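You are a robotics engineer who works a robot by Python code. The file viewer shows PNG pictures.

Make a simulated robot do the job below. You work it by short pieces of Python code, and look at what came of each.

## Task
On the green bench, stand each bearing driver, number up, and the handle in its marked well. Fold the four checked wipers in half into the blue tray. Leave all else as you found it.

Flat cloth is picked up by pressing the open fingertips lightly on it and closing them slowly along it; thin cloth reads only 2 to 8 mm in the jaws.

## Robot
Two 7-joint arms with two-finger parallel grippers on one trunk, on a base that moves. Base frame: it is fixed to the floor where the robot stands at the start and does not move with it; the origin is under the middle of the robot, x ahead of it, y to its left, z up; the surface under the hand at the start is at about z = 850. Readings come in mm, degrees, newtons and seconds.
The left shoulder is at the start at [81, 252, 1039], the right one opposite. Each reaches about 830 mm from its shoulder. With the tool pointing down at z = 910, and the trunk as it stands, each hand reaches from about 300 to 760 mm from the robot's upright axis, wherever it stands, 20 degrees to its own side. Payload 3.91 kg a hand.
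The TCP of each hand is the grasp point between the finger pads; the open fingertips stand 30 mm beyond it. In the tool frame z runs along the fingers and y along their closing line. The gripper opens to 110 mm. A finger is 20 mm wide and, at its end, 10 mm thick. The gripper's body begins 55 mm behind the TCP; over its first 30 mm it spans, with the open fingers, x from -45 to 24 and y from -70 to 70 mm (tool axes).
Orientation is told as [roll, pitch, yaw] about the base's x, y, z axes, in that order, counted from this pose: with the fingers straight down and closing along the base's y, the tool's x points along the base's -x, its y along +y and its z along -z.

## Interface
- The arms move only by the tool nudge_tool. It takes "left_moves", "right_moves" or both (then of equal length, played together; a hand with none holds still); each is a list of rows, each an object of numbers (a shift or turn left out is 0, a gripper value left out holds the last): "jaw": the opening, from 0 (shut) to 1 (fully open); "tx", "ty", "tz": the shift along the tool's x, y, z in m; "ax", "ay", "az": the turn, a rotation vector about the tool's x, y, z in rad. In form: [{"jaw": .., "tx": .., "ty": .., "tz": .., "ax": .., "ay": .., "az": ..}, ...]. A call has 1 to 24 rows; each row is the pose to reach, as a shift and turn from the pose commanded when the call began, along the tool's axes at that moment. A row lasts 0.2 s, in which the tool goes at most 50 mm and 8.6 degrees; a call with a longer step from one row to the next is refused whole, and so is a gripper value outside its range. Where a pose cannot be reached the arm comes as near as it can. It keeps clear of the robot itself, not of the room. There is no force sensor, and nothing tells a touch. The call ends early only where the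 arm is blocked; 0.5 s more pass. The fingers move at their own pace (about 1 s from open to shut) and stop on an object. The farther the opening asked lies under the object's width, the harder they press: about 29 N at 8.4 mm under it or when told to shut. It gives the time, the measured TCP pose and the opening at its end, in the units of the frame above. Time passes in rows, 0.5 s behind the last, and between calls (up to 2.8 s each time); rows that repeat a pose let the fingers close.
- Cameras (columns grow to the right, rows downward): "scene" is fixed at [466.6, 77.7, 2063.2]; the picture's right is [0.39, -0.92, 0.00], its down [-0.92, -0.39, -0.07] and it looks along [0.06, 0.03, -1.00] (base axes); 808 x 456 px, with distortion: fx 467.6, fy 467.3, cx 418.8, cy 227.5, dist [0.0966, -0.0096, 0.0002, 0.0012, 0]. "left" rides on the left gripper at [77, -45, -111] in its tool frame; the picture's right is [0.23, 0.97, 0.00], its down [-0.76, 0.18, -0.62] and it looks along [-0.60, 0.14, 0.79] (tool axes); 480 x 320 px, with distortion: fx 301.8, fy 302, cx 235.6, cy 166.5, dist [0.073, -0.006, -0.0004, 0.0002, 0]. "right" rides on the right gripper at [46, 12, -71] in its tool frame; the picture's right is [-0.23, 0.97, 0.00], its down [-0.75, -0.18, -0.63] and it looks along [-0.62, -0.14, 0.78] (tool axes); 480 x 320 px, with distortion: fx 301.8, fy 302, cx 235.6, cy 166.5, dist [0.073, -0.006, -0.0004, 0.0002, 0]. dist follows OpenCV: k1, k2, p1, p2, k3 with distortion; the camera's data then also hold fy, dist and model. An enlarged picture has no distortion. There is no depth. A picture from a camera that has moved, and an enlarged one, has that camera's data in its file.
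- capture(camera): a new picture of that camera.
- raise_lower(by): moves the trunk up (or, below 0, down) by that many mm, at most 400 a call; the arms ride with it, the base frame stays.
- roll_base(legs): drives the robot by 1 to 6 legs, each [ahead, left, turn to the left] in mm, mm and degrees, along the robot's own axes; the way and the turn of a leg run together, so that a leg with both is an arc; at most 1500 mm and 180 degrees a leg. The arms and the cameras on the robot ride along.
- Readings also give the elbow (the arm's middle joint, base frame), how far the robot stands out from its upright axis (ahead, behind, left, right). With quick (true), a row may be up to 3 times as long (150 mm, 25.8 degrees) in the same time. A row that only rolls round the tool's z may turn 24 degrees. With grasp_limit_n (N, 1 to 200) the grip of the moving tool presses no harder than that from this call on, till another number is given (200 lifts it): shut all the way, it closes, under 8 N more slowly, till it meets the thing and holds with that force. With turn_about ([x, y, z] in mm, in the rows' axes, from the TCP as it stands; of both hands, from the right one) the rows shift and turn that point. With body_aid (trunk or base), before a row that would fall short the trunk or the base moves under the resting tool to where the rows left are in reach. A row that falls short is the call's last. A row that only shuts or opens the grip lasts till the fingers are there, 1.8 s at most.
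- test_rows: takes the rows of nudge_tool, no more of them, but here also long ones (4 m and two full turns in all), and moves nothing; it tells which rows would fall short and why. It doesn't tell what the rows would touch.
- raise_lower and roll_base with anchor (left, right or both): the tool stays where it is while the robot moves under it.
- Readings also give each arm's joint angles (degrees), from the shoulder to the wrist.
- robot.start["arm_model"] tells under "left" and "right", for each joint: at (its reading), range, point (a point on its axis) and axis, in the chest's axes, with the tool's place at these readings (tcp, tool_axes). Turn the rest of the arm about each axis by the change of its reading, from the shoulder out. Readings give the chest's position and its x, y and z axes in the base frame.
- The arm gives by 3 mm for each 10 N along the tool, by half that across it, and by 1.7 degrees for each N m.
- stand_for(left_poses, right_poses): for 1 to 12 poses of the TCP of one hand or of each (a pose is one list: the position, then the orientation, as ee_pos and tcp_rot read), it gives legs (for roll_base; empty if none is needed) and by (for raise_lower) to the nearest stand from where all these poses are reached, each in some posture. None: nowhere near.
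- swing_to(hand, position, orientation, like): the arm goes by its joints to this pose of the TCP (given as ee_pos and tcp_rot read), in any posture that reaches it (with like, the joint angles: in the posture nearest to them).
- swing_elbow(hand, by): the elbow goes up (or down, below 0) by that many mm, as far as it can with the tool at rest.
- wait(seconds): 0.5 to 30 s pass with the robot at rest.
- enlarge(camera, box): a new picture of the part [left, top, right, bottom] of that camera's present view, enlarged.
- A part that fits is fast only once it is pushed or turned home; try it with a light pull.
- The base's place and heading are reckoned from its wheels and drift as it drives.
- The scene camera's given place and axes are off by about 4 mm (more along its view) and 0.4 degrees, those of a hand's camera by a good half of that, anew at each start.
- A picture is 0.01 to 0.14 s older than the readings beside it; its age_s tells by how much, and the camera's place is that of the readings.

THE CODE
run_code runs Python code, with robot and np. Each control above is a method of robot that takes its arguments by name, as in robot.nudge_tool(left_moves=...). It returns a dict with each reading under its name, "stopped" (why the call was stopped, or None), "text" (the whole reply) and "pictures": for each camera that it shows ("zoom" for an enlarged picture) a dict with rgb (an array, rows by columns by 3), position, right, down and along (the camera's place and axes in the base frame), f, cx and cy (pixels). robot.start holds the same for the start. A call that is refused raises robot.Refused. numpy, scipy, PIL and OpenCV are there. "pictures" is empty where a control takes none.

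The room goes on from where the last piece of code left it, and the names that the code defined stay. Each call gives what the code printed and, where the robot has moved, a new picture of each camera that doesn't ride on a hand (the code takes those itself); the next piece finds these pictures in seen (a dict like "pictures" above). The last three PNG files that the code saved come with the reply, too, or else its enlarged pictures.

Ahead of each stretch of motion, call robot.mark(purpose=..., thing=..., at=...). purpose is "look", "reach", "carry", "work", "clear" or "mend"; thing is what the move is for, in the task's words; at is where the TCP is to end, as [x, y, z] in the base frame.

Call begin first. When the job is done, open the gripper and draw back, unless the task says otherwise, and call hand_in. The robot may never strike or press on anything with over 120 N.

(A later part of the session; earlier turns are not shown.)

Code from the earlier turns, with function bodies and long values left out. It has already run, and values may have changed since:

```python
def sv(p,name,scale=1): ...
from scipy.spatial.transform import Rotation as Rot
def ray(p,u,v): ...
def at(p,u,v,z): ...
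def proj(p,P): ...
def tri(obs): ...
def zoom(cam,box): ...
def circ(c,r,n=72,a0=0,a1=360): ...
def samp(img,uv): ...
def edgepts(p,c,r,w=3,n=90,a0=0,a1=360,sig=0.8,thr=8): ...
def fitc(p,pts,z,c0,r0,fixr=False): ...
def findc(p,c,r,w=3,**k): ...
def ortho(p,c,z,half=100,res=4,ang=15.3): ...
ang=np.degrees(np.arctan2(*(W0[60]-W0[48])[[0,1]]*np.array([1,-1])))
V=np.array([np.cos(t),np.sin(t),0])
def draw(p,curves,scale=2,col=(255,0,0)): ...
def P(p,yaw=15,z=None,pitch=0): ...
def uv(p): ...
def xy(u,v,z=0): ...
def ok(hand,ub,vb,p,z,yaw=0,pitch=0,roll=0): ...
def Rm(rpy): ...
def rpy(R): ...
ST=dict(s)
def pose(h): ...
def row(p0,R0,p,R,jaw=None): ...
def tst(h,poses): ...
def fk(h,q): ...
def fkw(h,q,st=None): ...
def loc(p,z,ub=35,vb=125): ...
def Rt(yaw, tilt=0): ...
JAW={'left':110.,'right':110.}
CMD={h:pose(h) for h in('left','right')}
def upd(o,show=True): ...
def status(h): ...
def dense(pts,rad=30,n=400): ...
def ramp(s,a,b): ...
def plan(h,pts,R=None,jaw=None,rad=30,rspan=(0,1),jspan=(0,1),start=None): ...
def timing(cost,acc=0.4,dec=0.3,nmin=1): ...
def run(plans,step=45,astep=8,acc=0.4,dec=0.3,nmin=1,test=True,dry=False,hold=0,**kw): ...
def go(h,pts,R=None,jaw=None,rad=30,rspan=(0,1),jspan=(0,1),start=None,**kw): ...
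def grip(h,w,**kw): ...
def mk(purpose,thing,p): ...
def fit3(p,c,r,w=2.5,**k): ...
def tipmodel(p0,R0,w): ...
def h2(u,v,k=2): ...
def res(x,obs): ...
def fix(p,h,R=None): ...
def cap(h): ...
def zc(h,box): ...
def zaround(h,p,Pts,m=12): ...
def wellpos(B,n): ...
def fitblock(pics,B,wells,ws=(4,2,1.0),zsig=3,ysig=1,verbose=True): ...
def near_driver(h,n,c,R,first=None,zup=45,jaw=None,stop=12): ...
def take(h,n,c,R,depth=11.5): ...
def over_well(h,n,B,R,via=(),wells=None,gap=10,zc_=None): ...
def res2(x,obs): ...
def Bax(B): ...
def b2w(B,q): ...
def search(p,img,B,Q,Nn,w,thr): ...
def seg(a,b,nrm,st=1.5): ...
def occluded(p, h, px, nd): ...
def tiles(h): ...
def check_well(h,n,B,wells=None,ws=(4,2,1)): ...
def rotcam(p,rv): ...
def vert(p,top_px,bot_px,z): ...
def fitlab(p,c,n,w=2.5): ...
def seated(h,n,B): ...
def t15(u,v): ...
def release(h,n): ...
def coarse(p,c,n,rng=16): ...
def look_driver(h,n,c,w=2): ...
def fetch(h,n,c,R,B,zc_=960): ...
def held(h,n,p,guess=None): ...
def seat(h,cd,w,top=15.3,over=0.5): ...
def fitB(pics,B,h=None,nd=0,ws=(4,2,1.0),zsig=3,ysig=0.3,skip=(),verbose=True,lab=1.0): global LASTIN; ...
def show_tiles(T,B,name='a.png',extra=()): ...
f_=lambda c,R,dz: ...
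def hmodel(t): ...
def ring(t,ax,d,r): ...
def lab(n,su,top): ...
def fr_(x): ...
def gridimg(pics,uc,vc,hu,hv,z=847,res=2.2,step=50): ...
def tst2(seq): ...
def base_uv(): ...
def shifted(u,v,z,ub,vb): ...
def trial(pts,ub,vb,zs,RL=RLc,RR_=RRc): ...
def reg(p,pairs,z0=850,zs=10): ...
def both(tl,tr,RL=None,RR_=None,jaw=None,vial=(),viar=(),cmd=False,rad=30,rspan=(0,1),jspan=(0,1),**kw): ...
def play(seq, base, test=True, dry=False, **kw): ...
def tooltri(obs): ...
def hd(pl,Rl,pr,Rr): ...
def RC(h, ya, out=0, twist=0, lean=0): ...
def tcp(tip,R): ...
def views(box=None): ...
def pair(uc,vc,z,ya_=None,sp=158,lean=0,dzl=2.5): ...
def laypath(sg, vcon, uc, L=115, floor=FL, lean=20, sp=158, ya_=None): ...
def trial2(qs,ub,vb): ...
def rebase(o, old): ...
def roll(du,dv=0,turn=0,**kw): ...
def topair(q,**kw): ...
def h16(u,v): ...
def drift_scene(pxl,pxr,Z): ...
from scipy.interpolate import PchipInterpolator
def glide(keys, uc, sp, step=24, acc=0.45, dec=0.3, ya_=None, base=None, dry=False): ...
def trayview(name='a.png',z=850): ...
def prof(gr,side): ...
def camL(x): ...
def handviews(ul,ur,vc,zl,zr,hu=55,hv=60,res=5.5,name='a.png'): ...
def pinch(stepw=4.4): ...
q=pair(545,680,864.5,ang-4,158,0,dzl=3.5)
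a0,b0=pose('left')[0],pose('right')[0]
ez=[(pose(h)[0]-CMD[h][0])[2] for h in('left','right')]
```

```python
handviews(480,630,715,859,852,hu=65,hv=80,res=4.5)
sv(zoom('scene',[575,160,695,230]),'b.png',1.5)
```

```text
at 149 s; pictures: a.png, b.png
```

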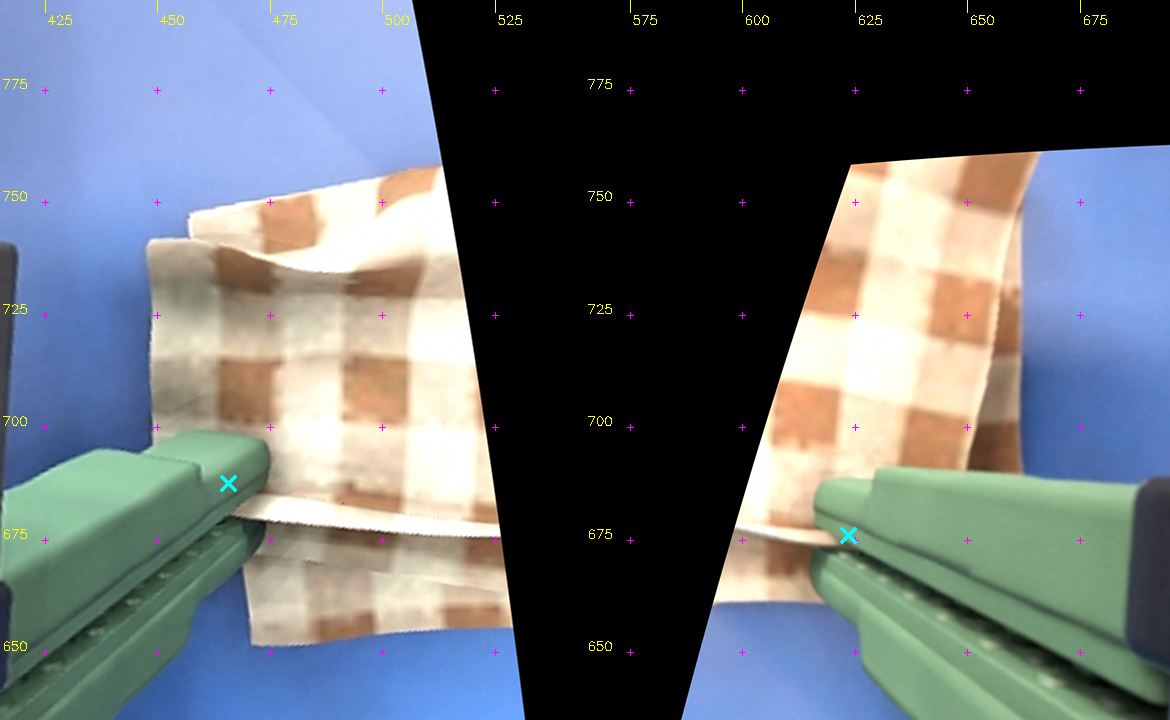

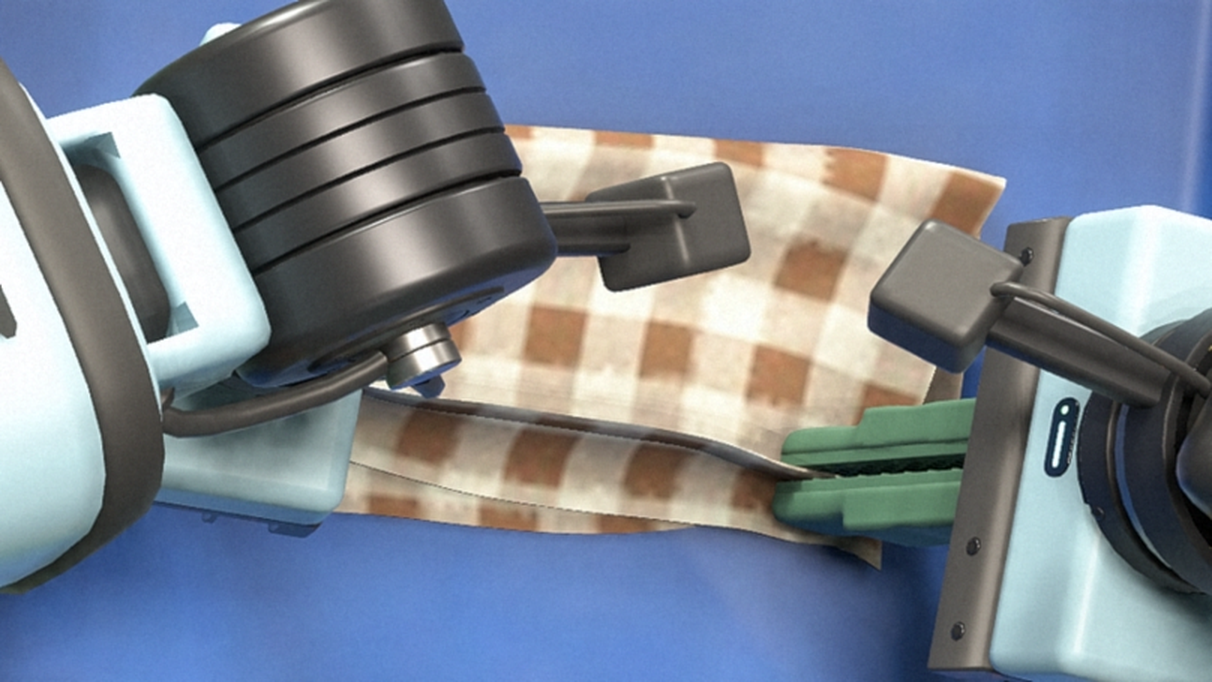

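```python
DZL=3.3
def glide(keys,sp,step=24,acc=0.45,dec=0.3,base=None,dry=False,jaws=None):
    # keys: rows of (u, v, z, lean, turn); the first is the present pose
    K=np.array(keys,float); d=np.r_[0,np.cumsum(np.maximum(np.linalg.norm(np.diff(K[:,:3],axis=0),axis=1),np.linalg.norm(np.diff(K[:,3:5],axis=0),axis=1)*step/6))]
    f=PchipInterpolator(d,K); ss=timing(d/step,acc,dec)*step; seq={'left':[],'right':[]}
    base=base or {h:pose(h) for h in seq}; Q=lambda k:pair(k[0],k[1],k[2],ang+k[4],sp,k[3],DZL); q0=Q(K[0])
    for s_ in ss:
        q=Q(f(s_)); fade=1-min(1,s_/max(d[1],1e-6)); j=None if jaws is None else float(np.interp(s_,d,jaws))
        for h in seq:
            dR=Rot.from_matrix(base[h][1]@q0[h][1].T).as_rotvec()
            seq[h].append((q[h][0]+fade*(base[h][0]-q0[h][0]),Rot.from_rotvec(dR*fade).as_matrix()@q[h][1],j))
    o=play(seq,base,dry=dry)
    if o:
        for h in seq: p0,R0=pose(h); print(h,'tip',uv(p0+30*R0[:,2]),round((p0+30*R0[:,2])[2],1),'err',p0-seq[h][-1][0],'w',ST[h+'_gripper_width'],'q',ST[h+'_joint angles'])
def here(src=None):
    src=src or {h:pose(h) for h in('left','right')}
    t_={h:src[h][0]+30*src[h][1][:,2] for h in src}; c=(t_['left']+t_['right'])/2; d=uv(t_['right']-t_['left'])
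    zl=(src['left'][1][:,2]+src['right'][1][:,2])/2
    return [*uv(c),c[2],np.degrees(np.arctan2(zl@V,-zl[2])),np.degrees(np.arctan2(d[1],d[0]))],float(np.linalg.norm(d))
k0,SP=here(CMD); print(k0,SP)
keys=[k0,(546,690,885,0,-3.5),(552,716,916,0,-1.5),(559,748,933,0,1),(563,770,936,0,2)]
mk('mend','brown wiper',pair(563,712,862)['left'][0])
glide(keys,SP,step=18,base=dict(CMD))
handviews(490,640,715,859,852,hu=65,hv=90,res=4.2); trayview('b.png')
```

```text
[np.float64(544.8268085534563), np.float64(681.953651172587), np.float64(854.4560860324284), np.float64(0.1427432388131445), np.float64(-3.884831412111979)] 157.63688965462018
left tip [484.51 767.37] 939.3 err [ 0.23 -0.23 -0.04] w 2.3 q [136.4, 5.4, -92.3, 51.7, -71.2, 88.2, -42.3]
right tip [642.63 772.29] 932.1 err [-0.07 -0.85 -0.54] w 2.3 q [129.7, 25.0, -80.5, 64.6, -80.8, 95.9, -49.5]
at 151 s; pictures: scene, a.png, b.png
```

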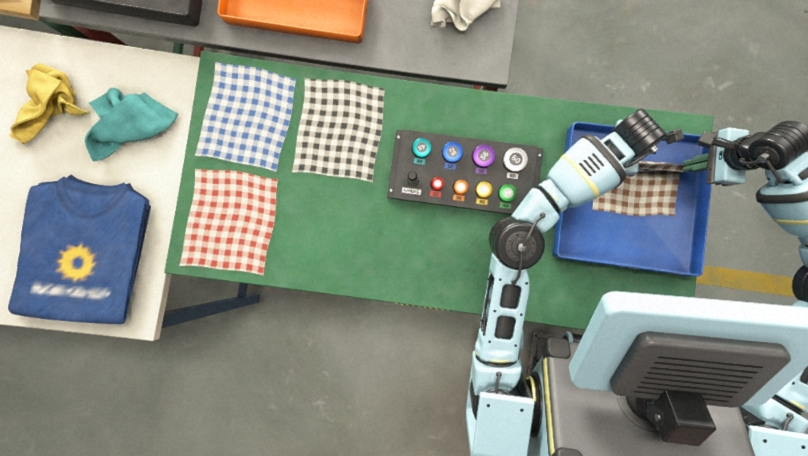

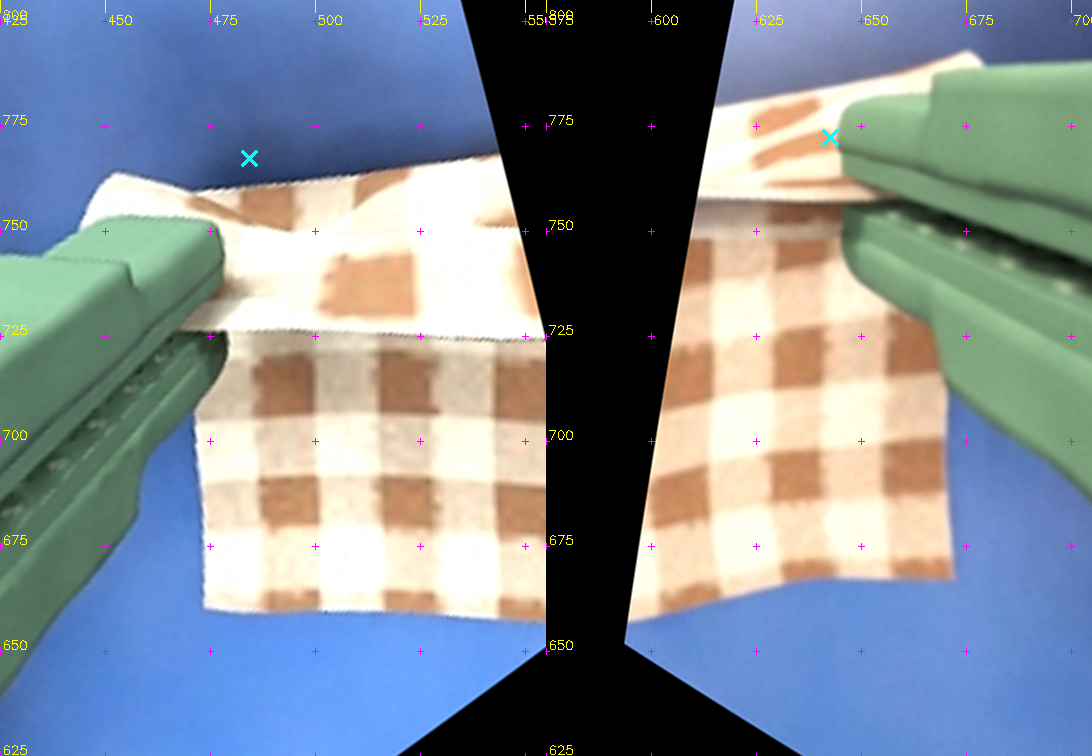

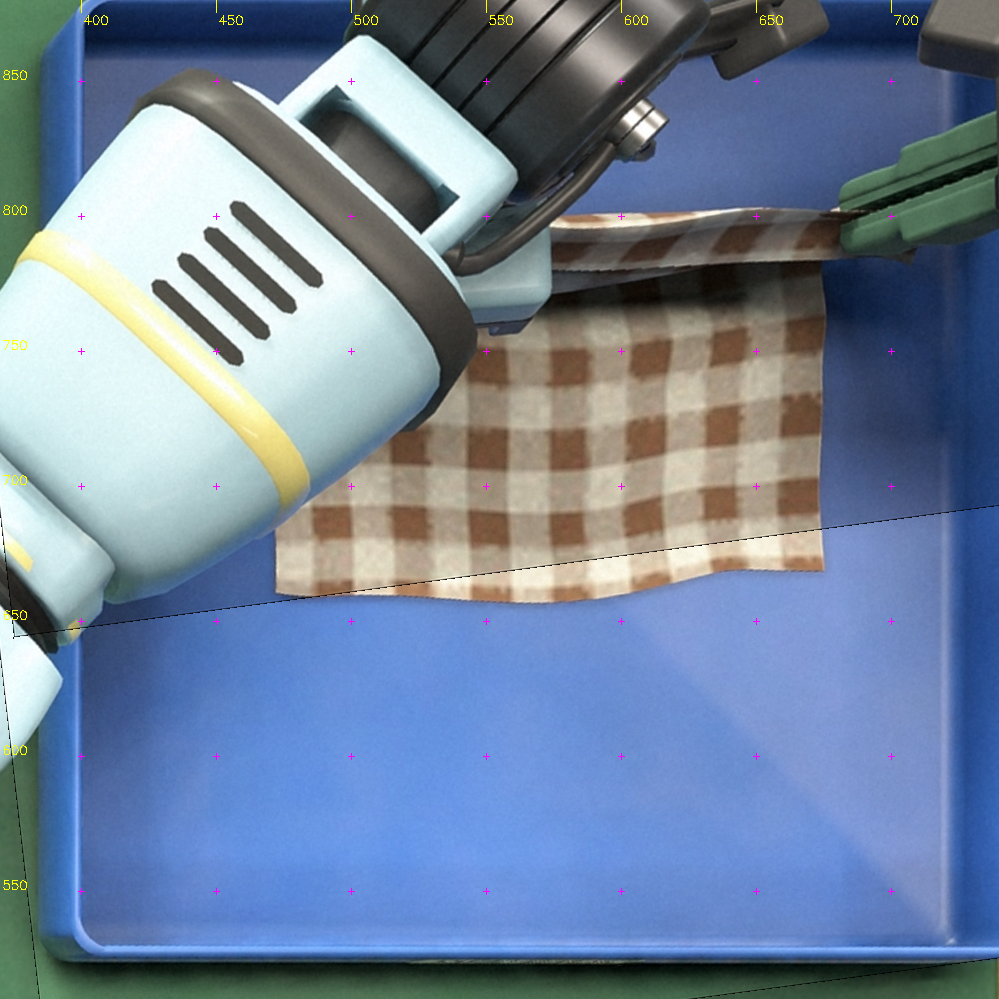

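```python
k0,_=here()
keys=[k0,(567,748,925,0,2.2),(570,730,903,0,2.4),(571,719,880,0,2.4),(571,715,857.5,0,2.4)]
glide(keys,SP,step=16)
handviews(495,645,715,859,852,hu=65,hv=80,res=4.5); trayview('b.png')
```

```text
left tip [492.61 711.56] 862.5 err [-0.04 -0.28  1.66] w 2.3 q [132.4, 13.6, -96.9, 75.7, -74.6, 76.8, -28.0]
right tip [648.27 718.73] 854.7 err [-0.07  1.24  0.46] w 2.3 q [122.4, 35.6, -82.9, 86.4, -83.6, 86.6, -40.1]
at 153 s; pictures: scene, a.png, b.png
```

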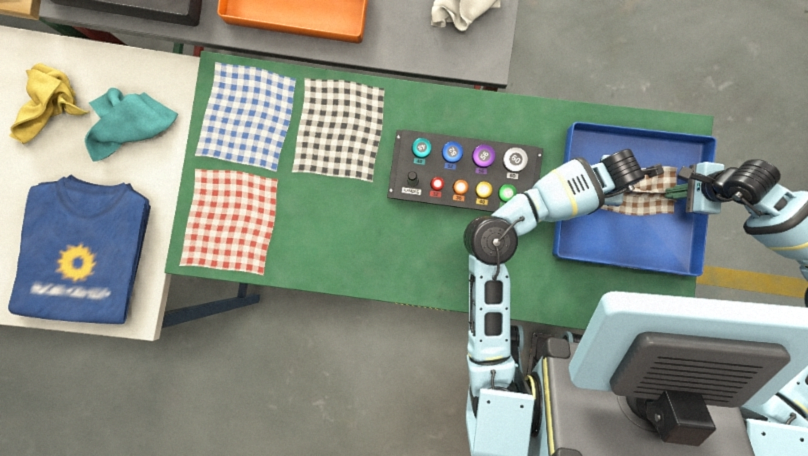

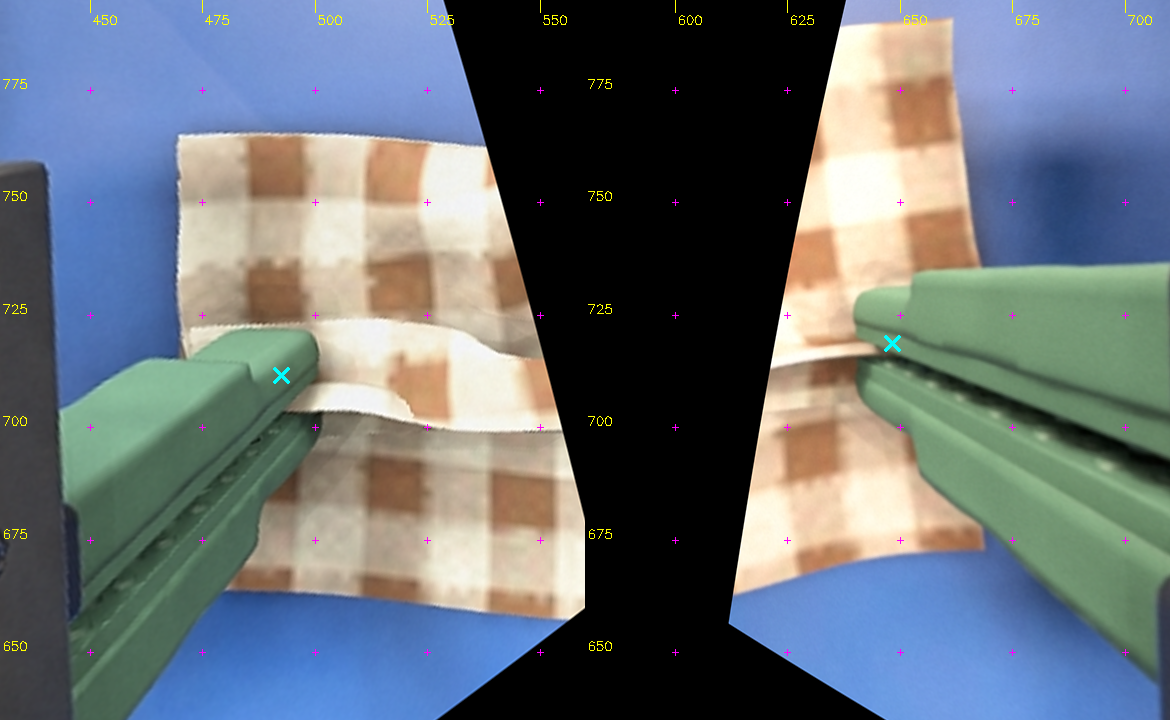

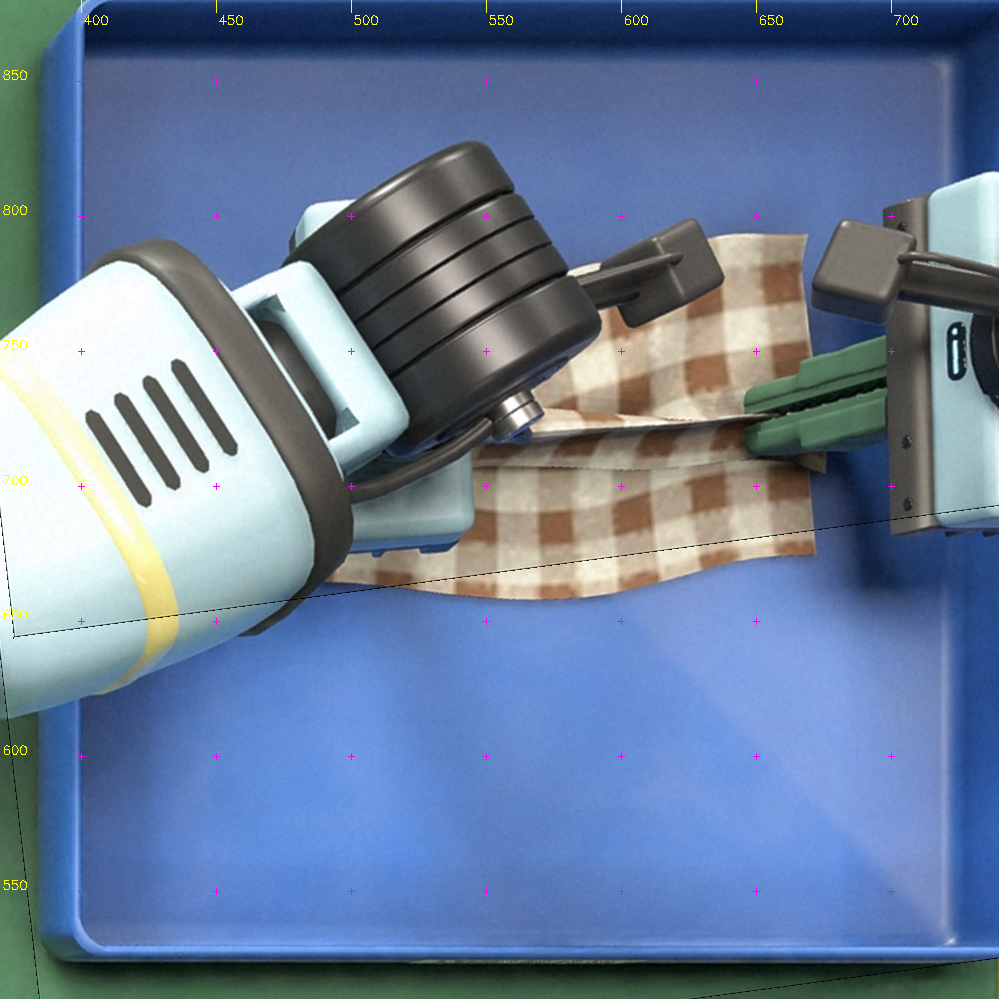

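```python
k0,_=here(CMD)
keys=[k0,(571,726,890,0,2),(571,755,924,1,0),(571,785,937,4,-3),(571,803,932,7,-5),(571,800,916,7,-5)]
glide(keys,SP,step=18,base=dict(CMD))
handviews(495,645,740,859,852,hu=65,hv=90,res=4.2); trayview('b.png')
```

```text
left tip [492.79 806.68] 919.6 err [-0.09 -0.42  0.27] w 2.3 q [134.2, 0.9, -93.2, 42.7, -75.0, 83.1, -54.8]
right tip [649.25 793.55] 912.5 err [ 0.19  0.29 -0.23] w 2.3 q [127.9, 28.4, -81.4, 70.9, -87.4, 87.4, -41.7]
at 156 s; pictures: scene, a.png, b.png
```

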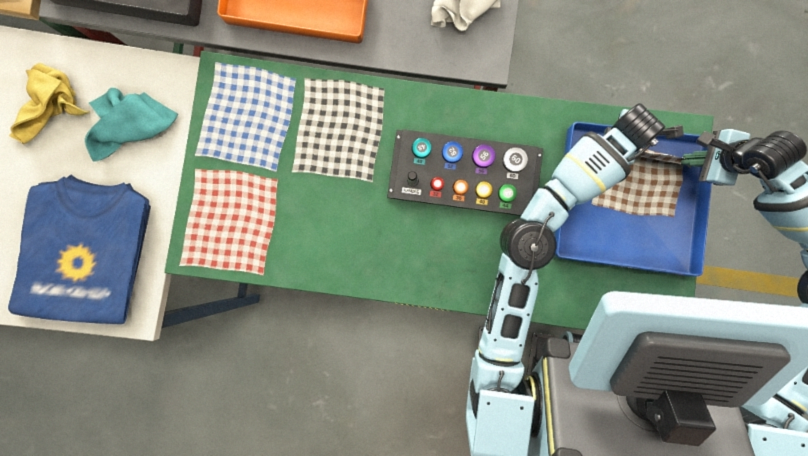

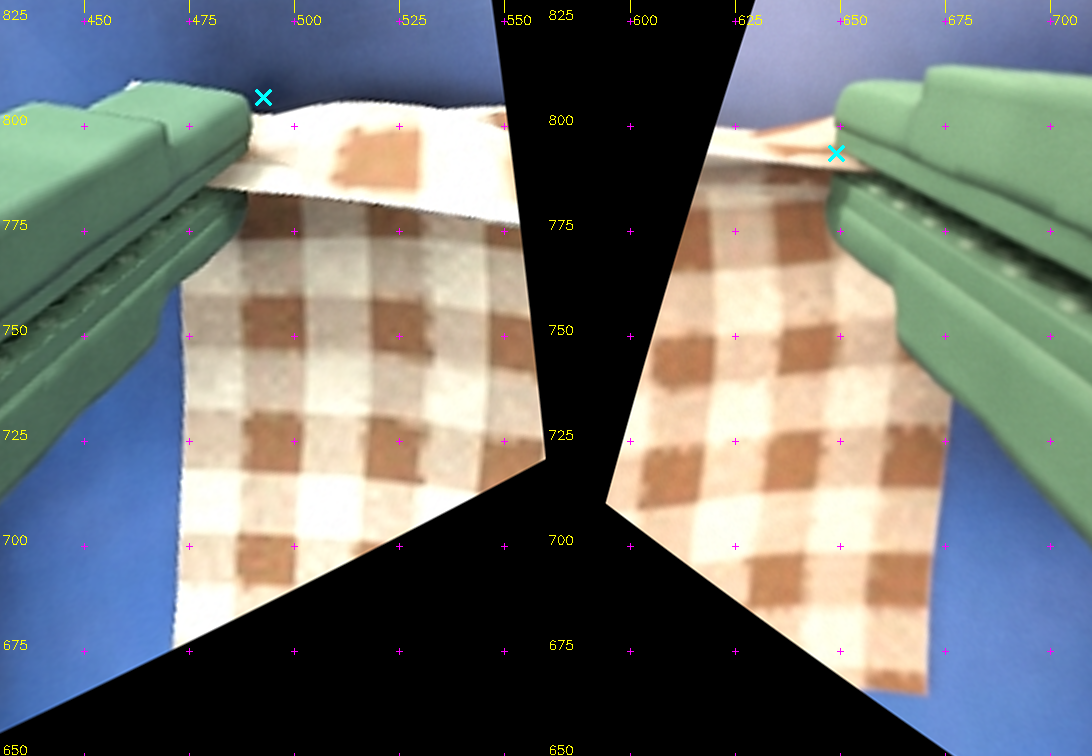

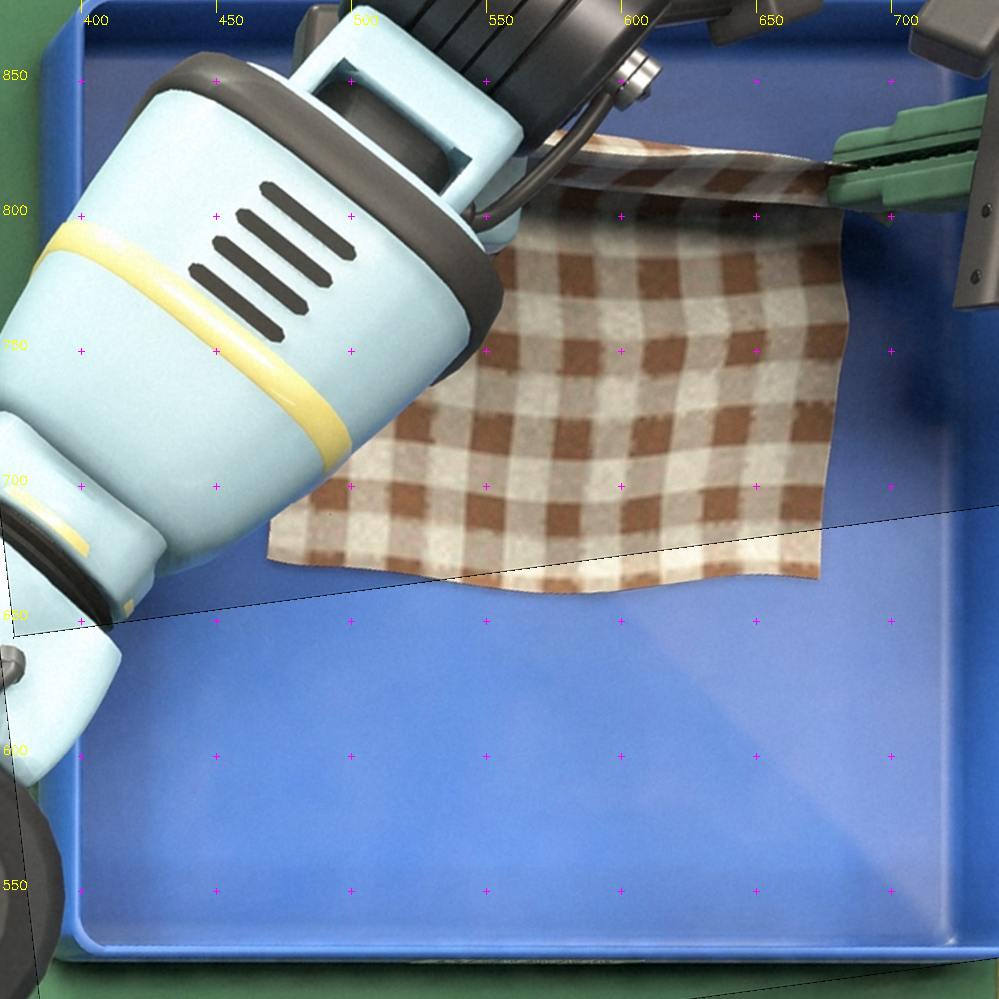

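```python
k0,_=here()
keys=[k0,(571,775,917,4,-4),(571,748,903,2,-3),(571,728,882,0,-2),(571,718,857.2,0,-1.5)]
glide(keys,SP,step=16)
handviews(495,645,730,859,852,hu=65,hv=85,res=4.3); trayview('b.png')
```

```text
left tip [493.2  720.79] 862.4 err [ 0.79 -0.33  1.76] w 2.3 q [131.9, 12.7, -96.3, 72.4, -73.9, 77.5, -34.8]
right tip [648.43 715.8 ] 854.6 err [-0.29  1.12  0.66] w 2.3 q [122.7, 36.0, -83.2, 87.6, -83.6, 86.3, -35.7]
at 158 s; pictures: scene, a.png, b.png
```

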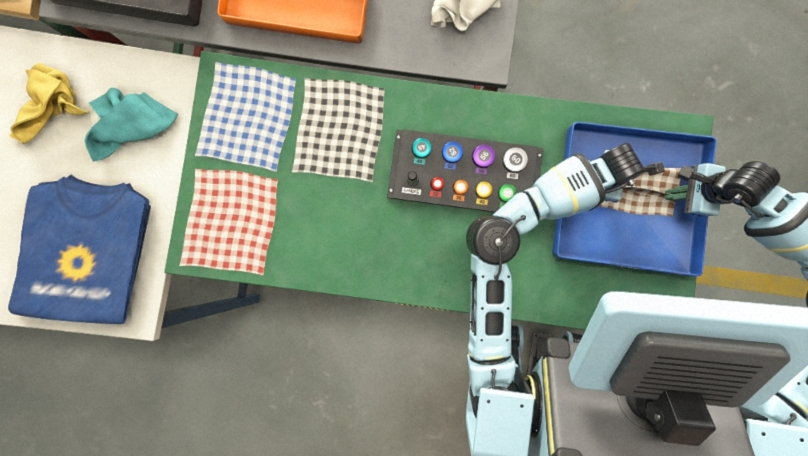

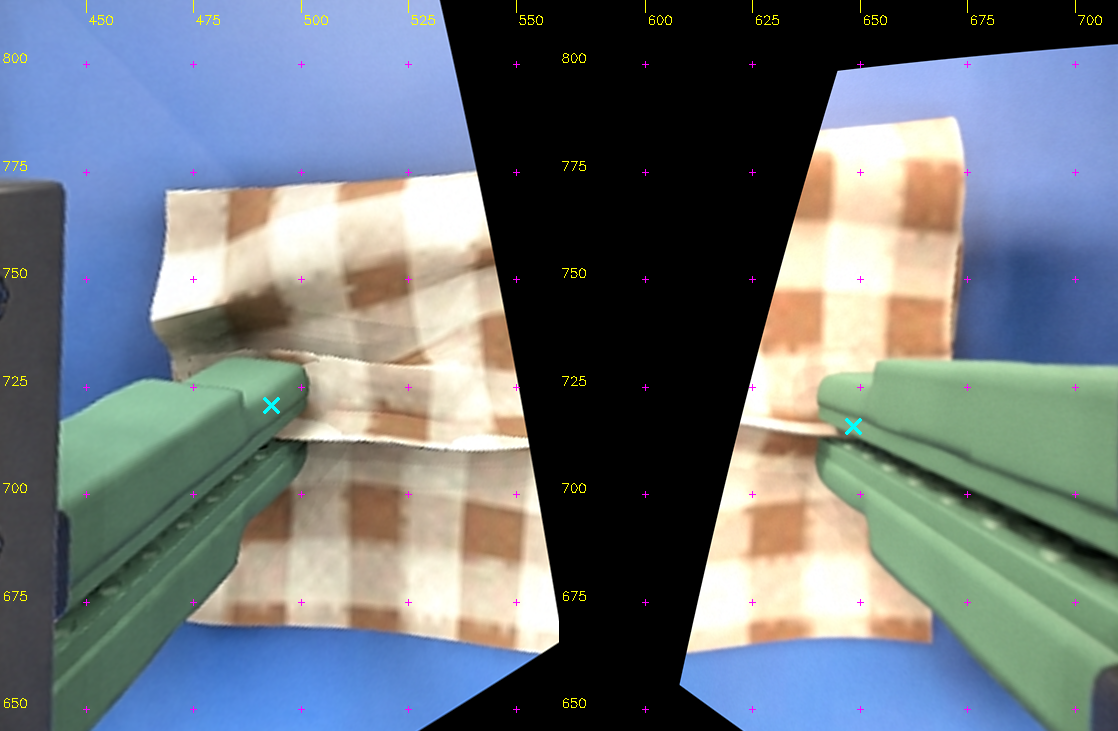

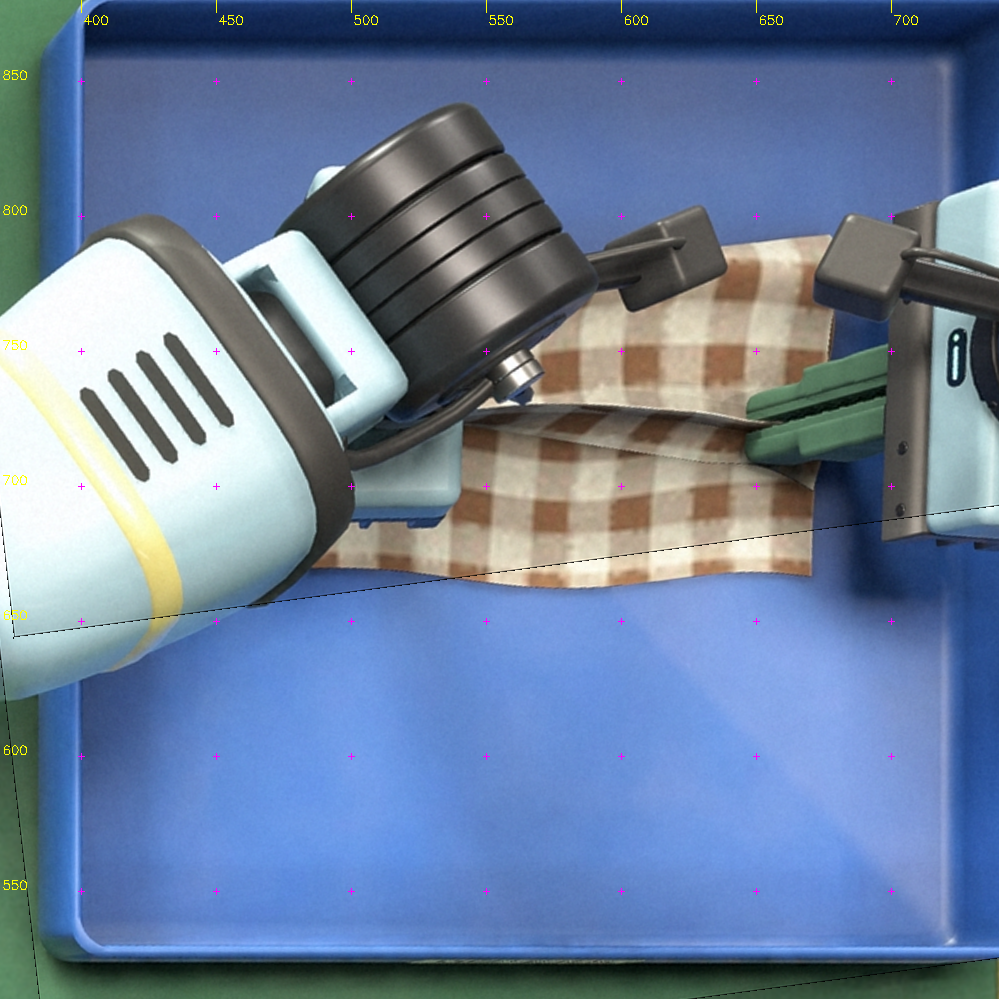

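```python
k0,_=here(CMD); u0,v0,z0,_,t0_=k0
keys=[k0,(u0,v0-14,z0-0.2,0,t0_+2.2),(u0,v0-28,z0,0,t0_+4.2),(u0,v0-29,z0+14,0,t0_+4.2),(u0-8,v0-29,z0+60,0,1),(u0-14,v0-29,z0+112,0,0)]
mk('clear','brown wiper',pair(u0-14,v0-29,z0+112)['left'][0])
base=dict(CMD); Q=lambda k:pair(k[0],k[1],k[2],ang+k[4],SP,k[3],DZL); q0=Q(k0)
seq={h:[] for h in base}; K=np.array(keys)
steps=[(K[0]+(K[2]-K[0])*f_,44*f_) for f_ in np.linspace(0,1,9)[1:]]+[(K[2]+[0,0,3,0,0],44),(K[3],44),((K[3]+K[4])/2,44),(K[4],44),((K[4]+K[5])/2+[0,0,5,0,0],44),(K[5]-[0,0,6,0,0],44),(K[5],44)]
for k_,j in steps:
    q=Q(k_)
    for h in seq: seq[h].append((q[h][0]+base[h][0]-q0[h][0],q[h][1],j))
play(seq,base); print(here())
handviews(505,640,715,857,851,hu=65,hv=85,res=4.3); trayview('b.png'); sv(zoom('scene',[575,155,700,230]),'c.png',1.4)
```

```text
([np.float64(556.302638674491), np.float64(689.3570621183928), np.float64(969.6665922520931), np.float64(0.1022719638826264), np.float64(0.2969297523363916)], 157.3281722917607)
at 162 s; pictures: scene, a.png, b.png, c.png
```

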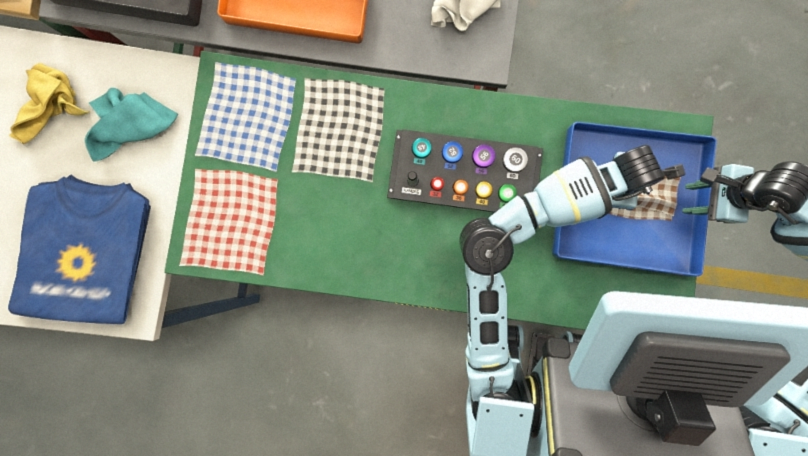

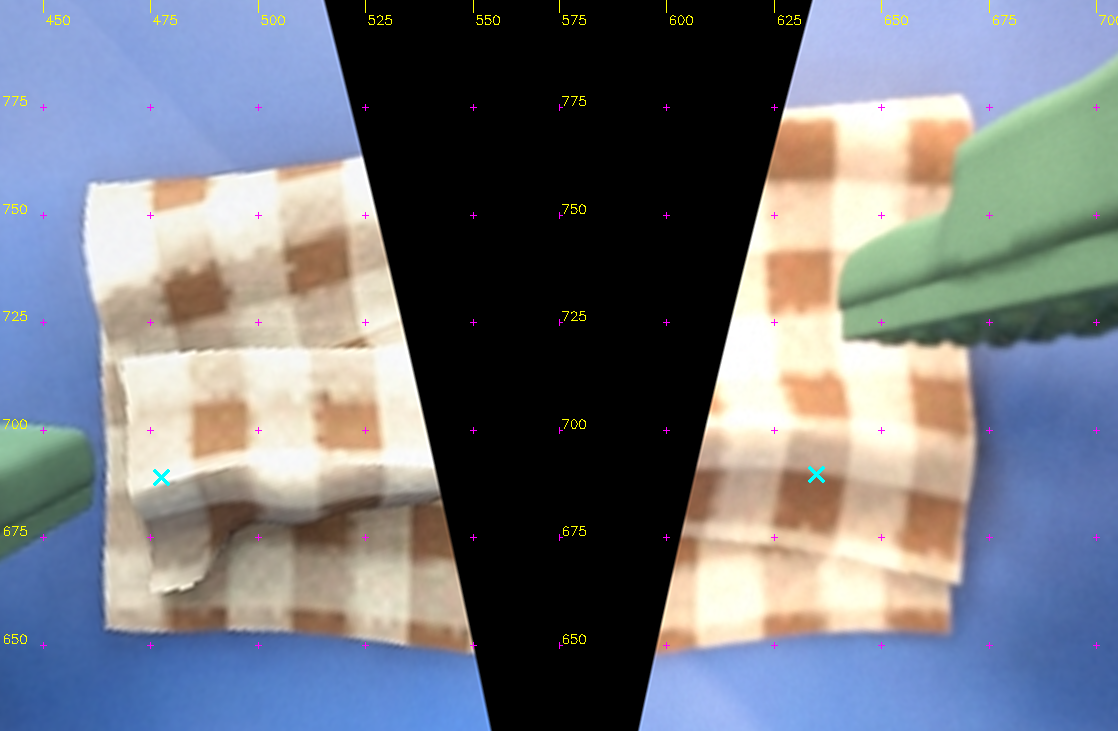

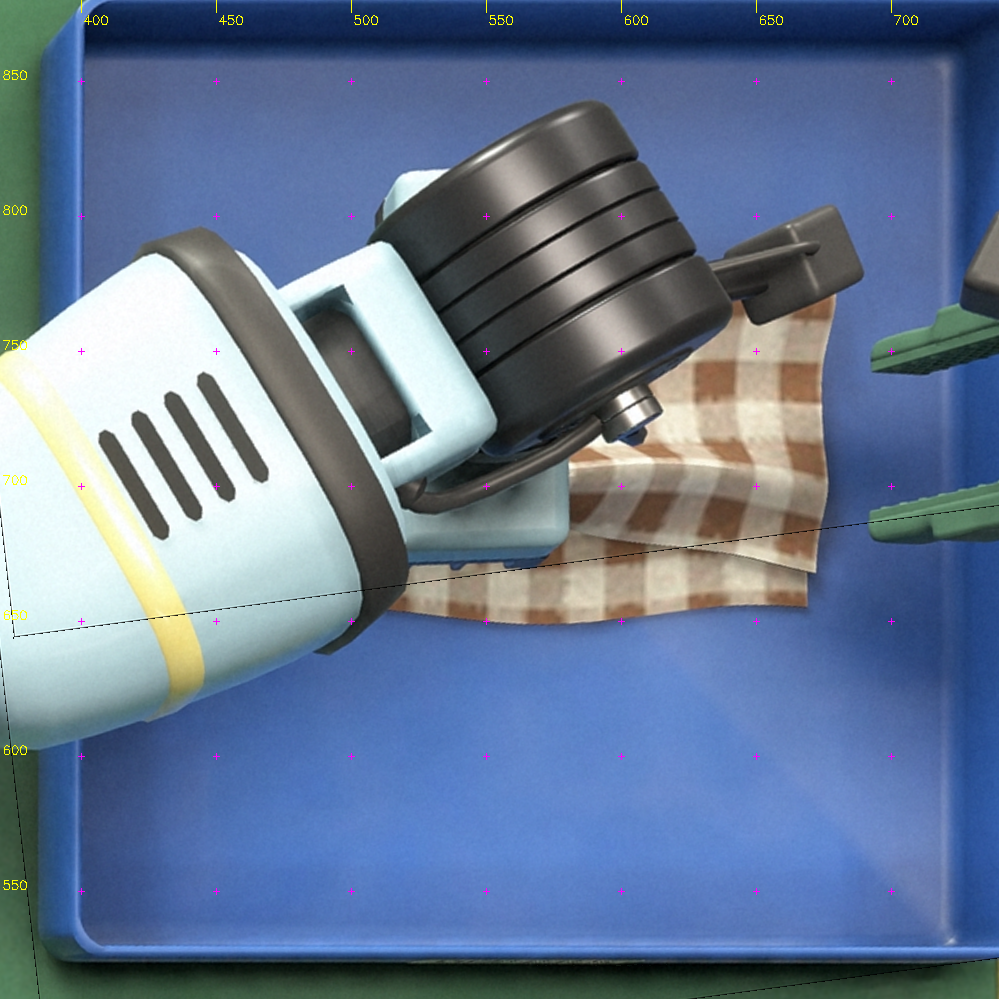

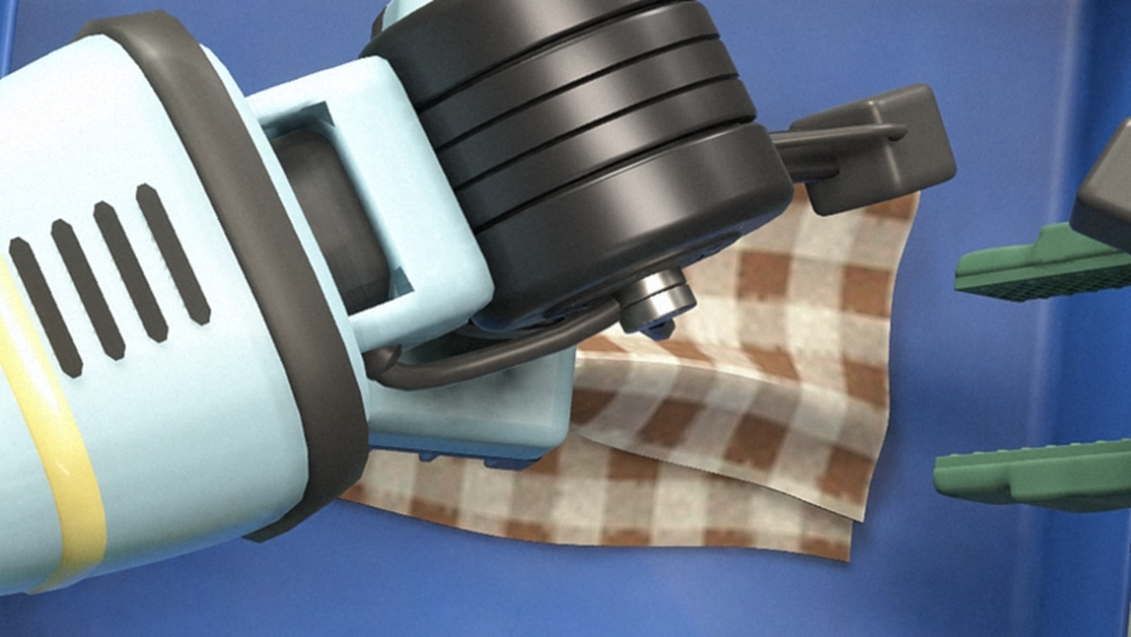

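```python
k0,_=here()
keys=[k0,(566,697,915,0,0.5),(569,697,885,0,0.7),(569,697,856.6,0,0.7)]
mk('work','brown wiper',pair(560,772,857)['left'][0])
glide(keys,158,step=22,dec=0.2,jaws=[44,4,4,4])
handviews(505,640,715,857,851,hu=65,hv=85,res=4.3); trayview('b.png')
```

```text
left tip [490.21 695.87] 861.7 err [-0.11 -0.08  1.76] w 3.3 q [133.0, 15.4, -97.4, 80.3, -74.6, 75.9, -27.2]
right tip [647.87 696.81] 853.7 err [-1.21 -0.26  0.36] w 3.0 q [122.1, 37.9, -82.6, 92.6, -84.1, 86.4, -34.6]
at 164 s; pictures: scene, a.png, b.png
```

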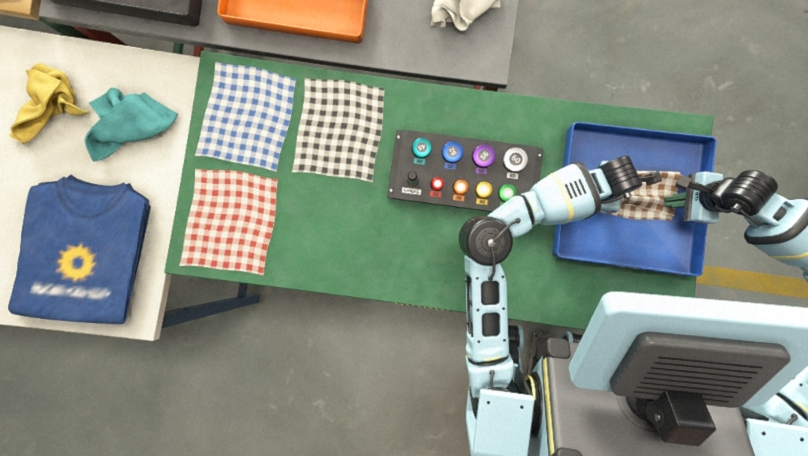

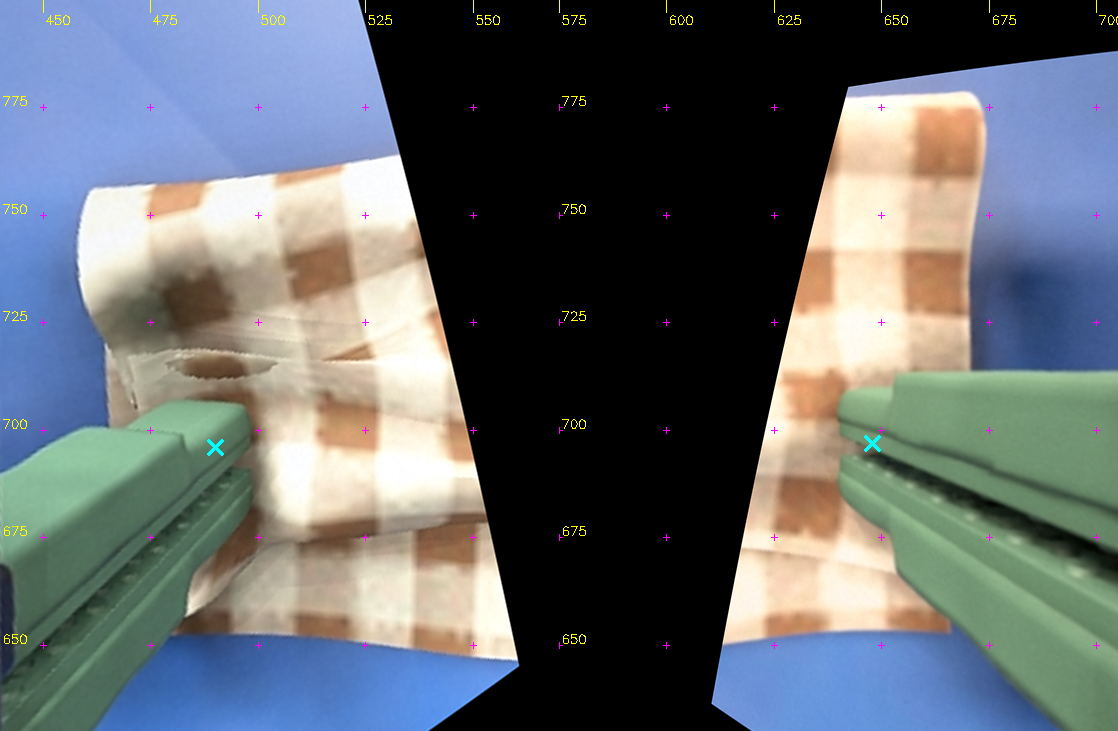

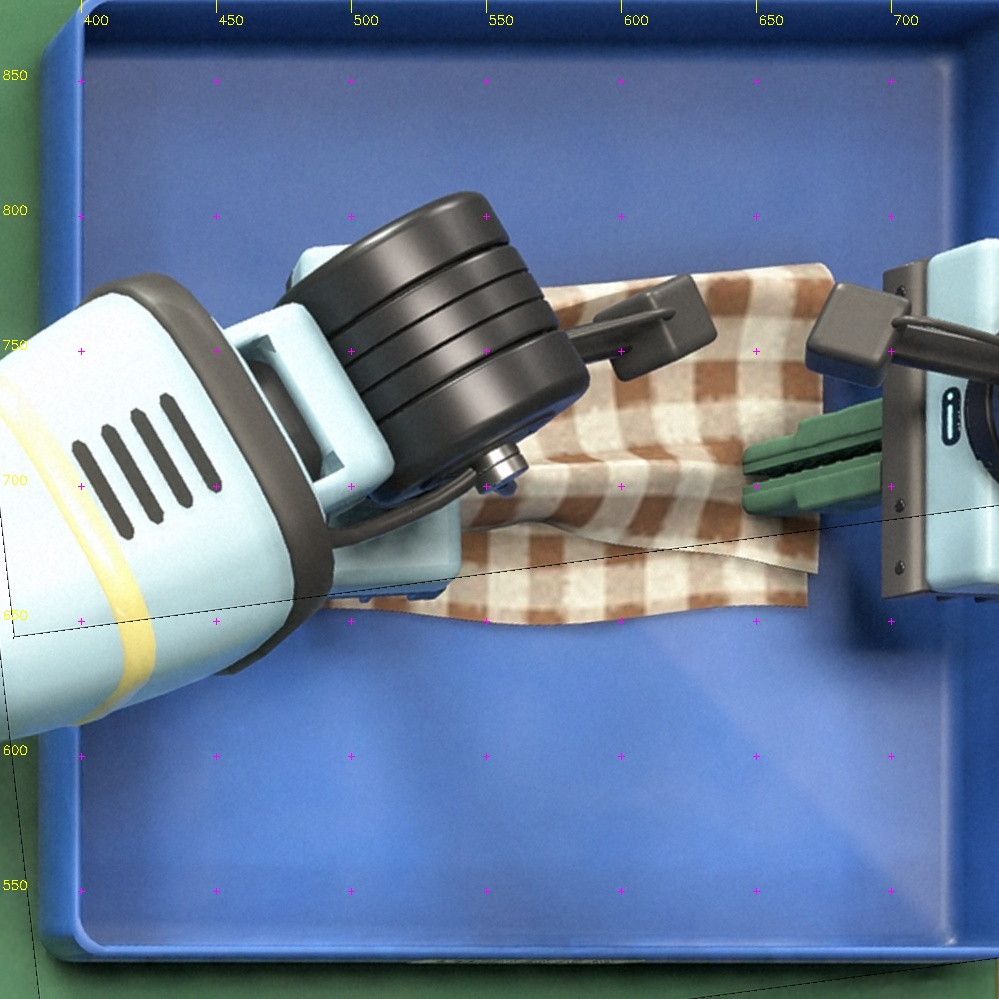

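```python
trayview('c.png')
views([545,115,735,285])
print(here(), here(CMD), base_uv())
```

```text
([np.float64(569.0419212381055), np.float64(696.3400884479763), np.float64(857.6776124926987), np.float64(0.04440729271830305), np.float64(0.3399606082633595)], 157.6648864225128) ([np.float64(569.0), np.float64(697.0), np.float64(856.6), np.float64(-8.018388316208111e-16), np.float64(0.6999999999999665)], 158.0) [501.69 128.5 ]
at 164 s; pictures: c.png, a.png, b.png
```

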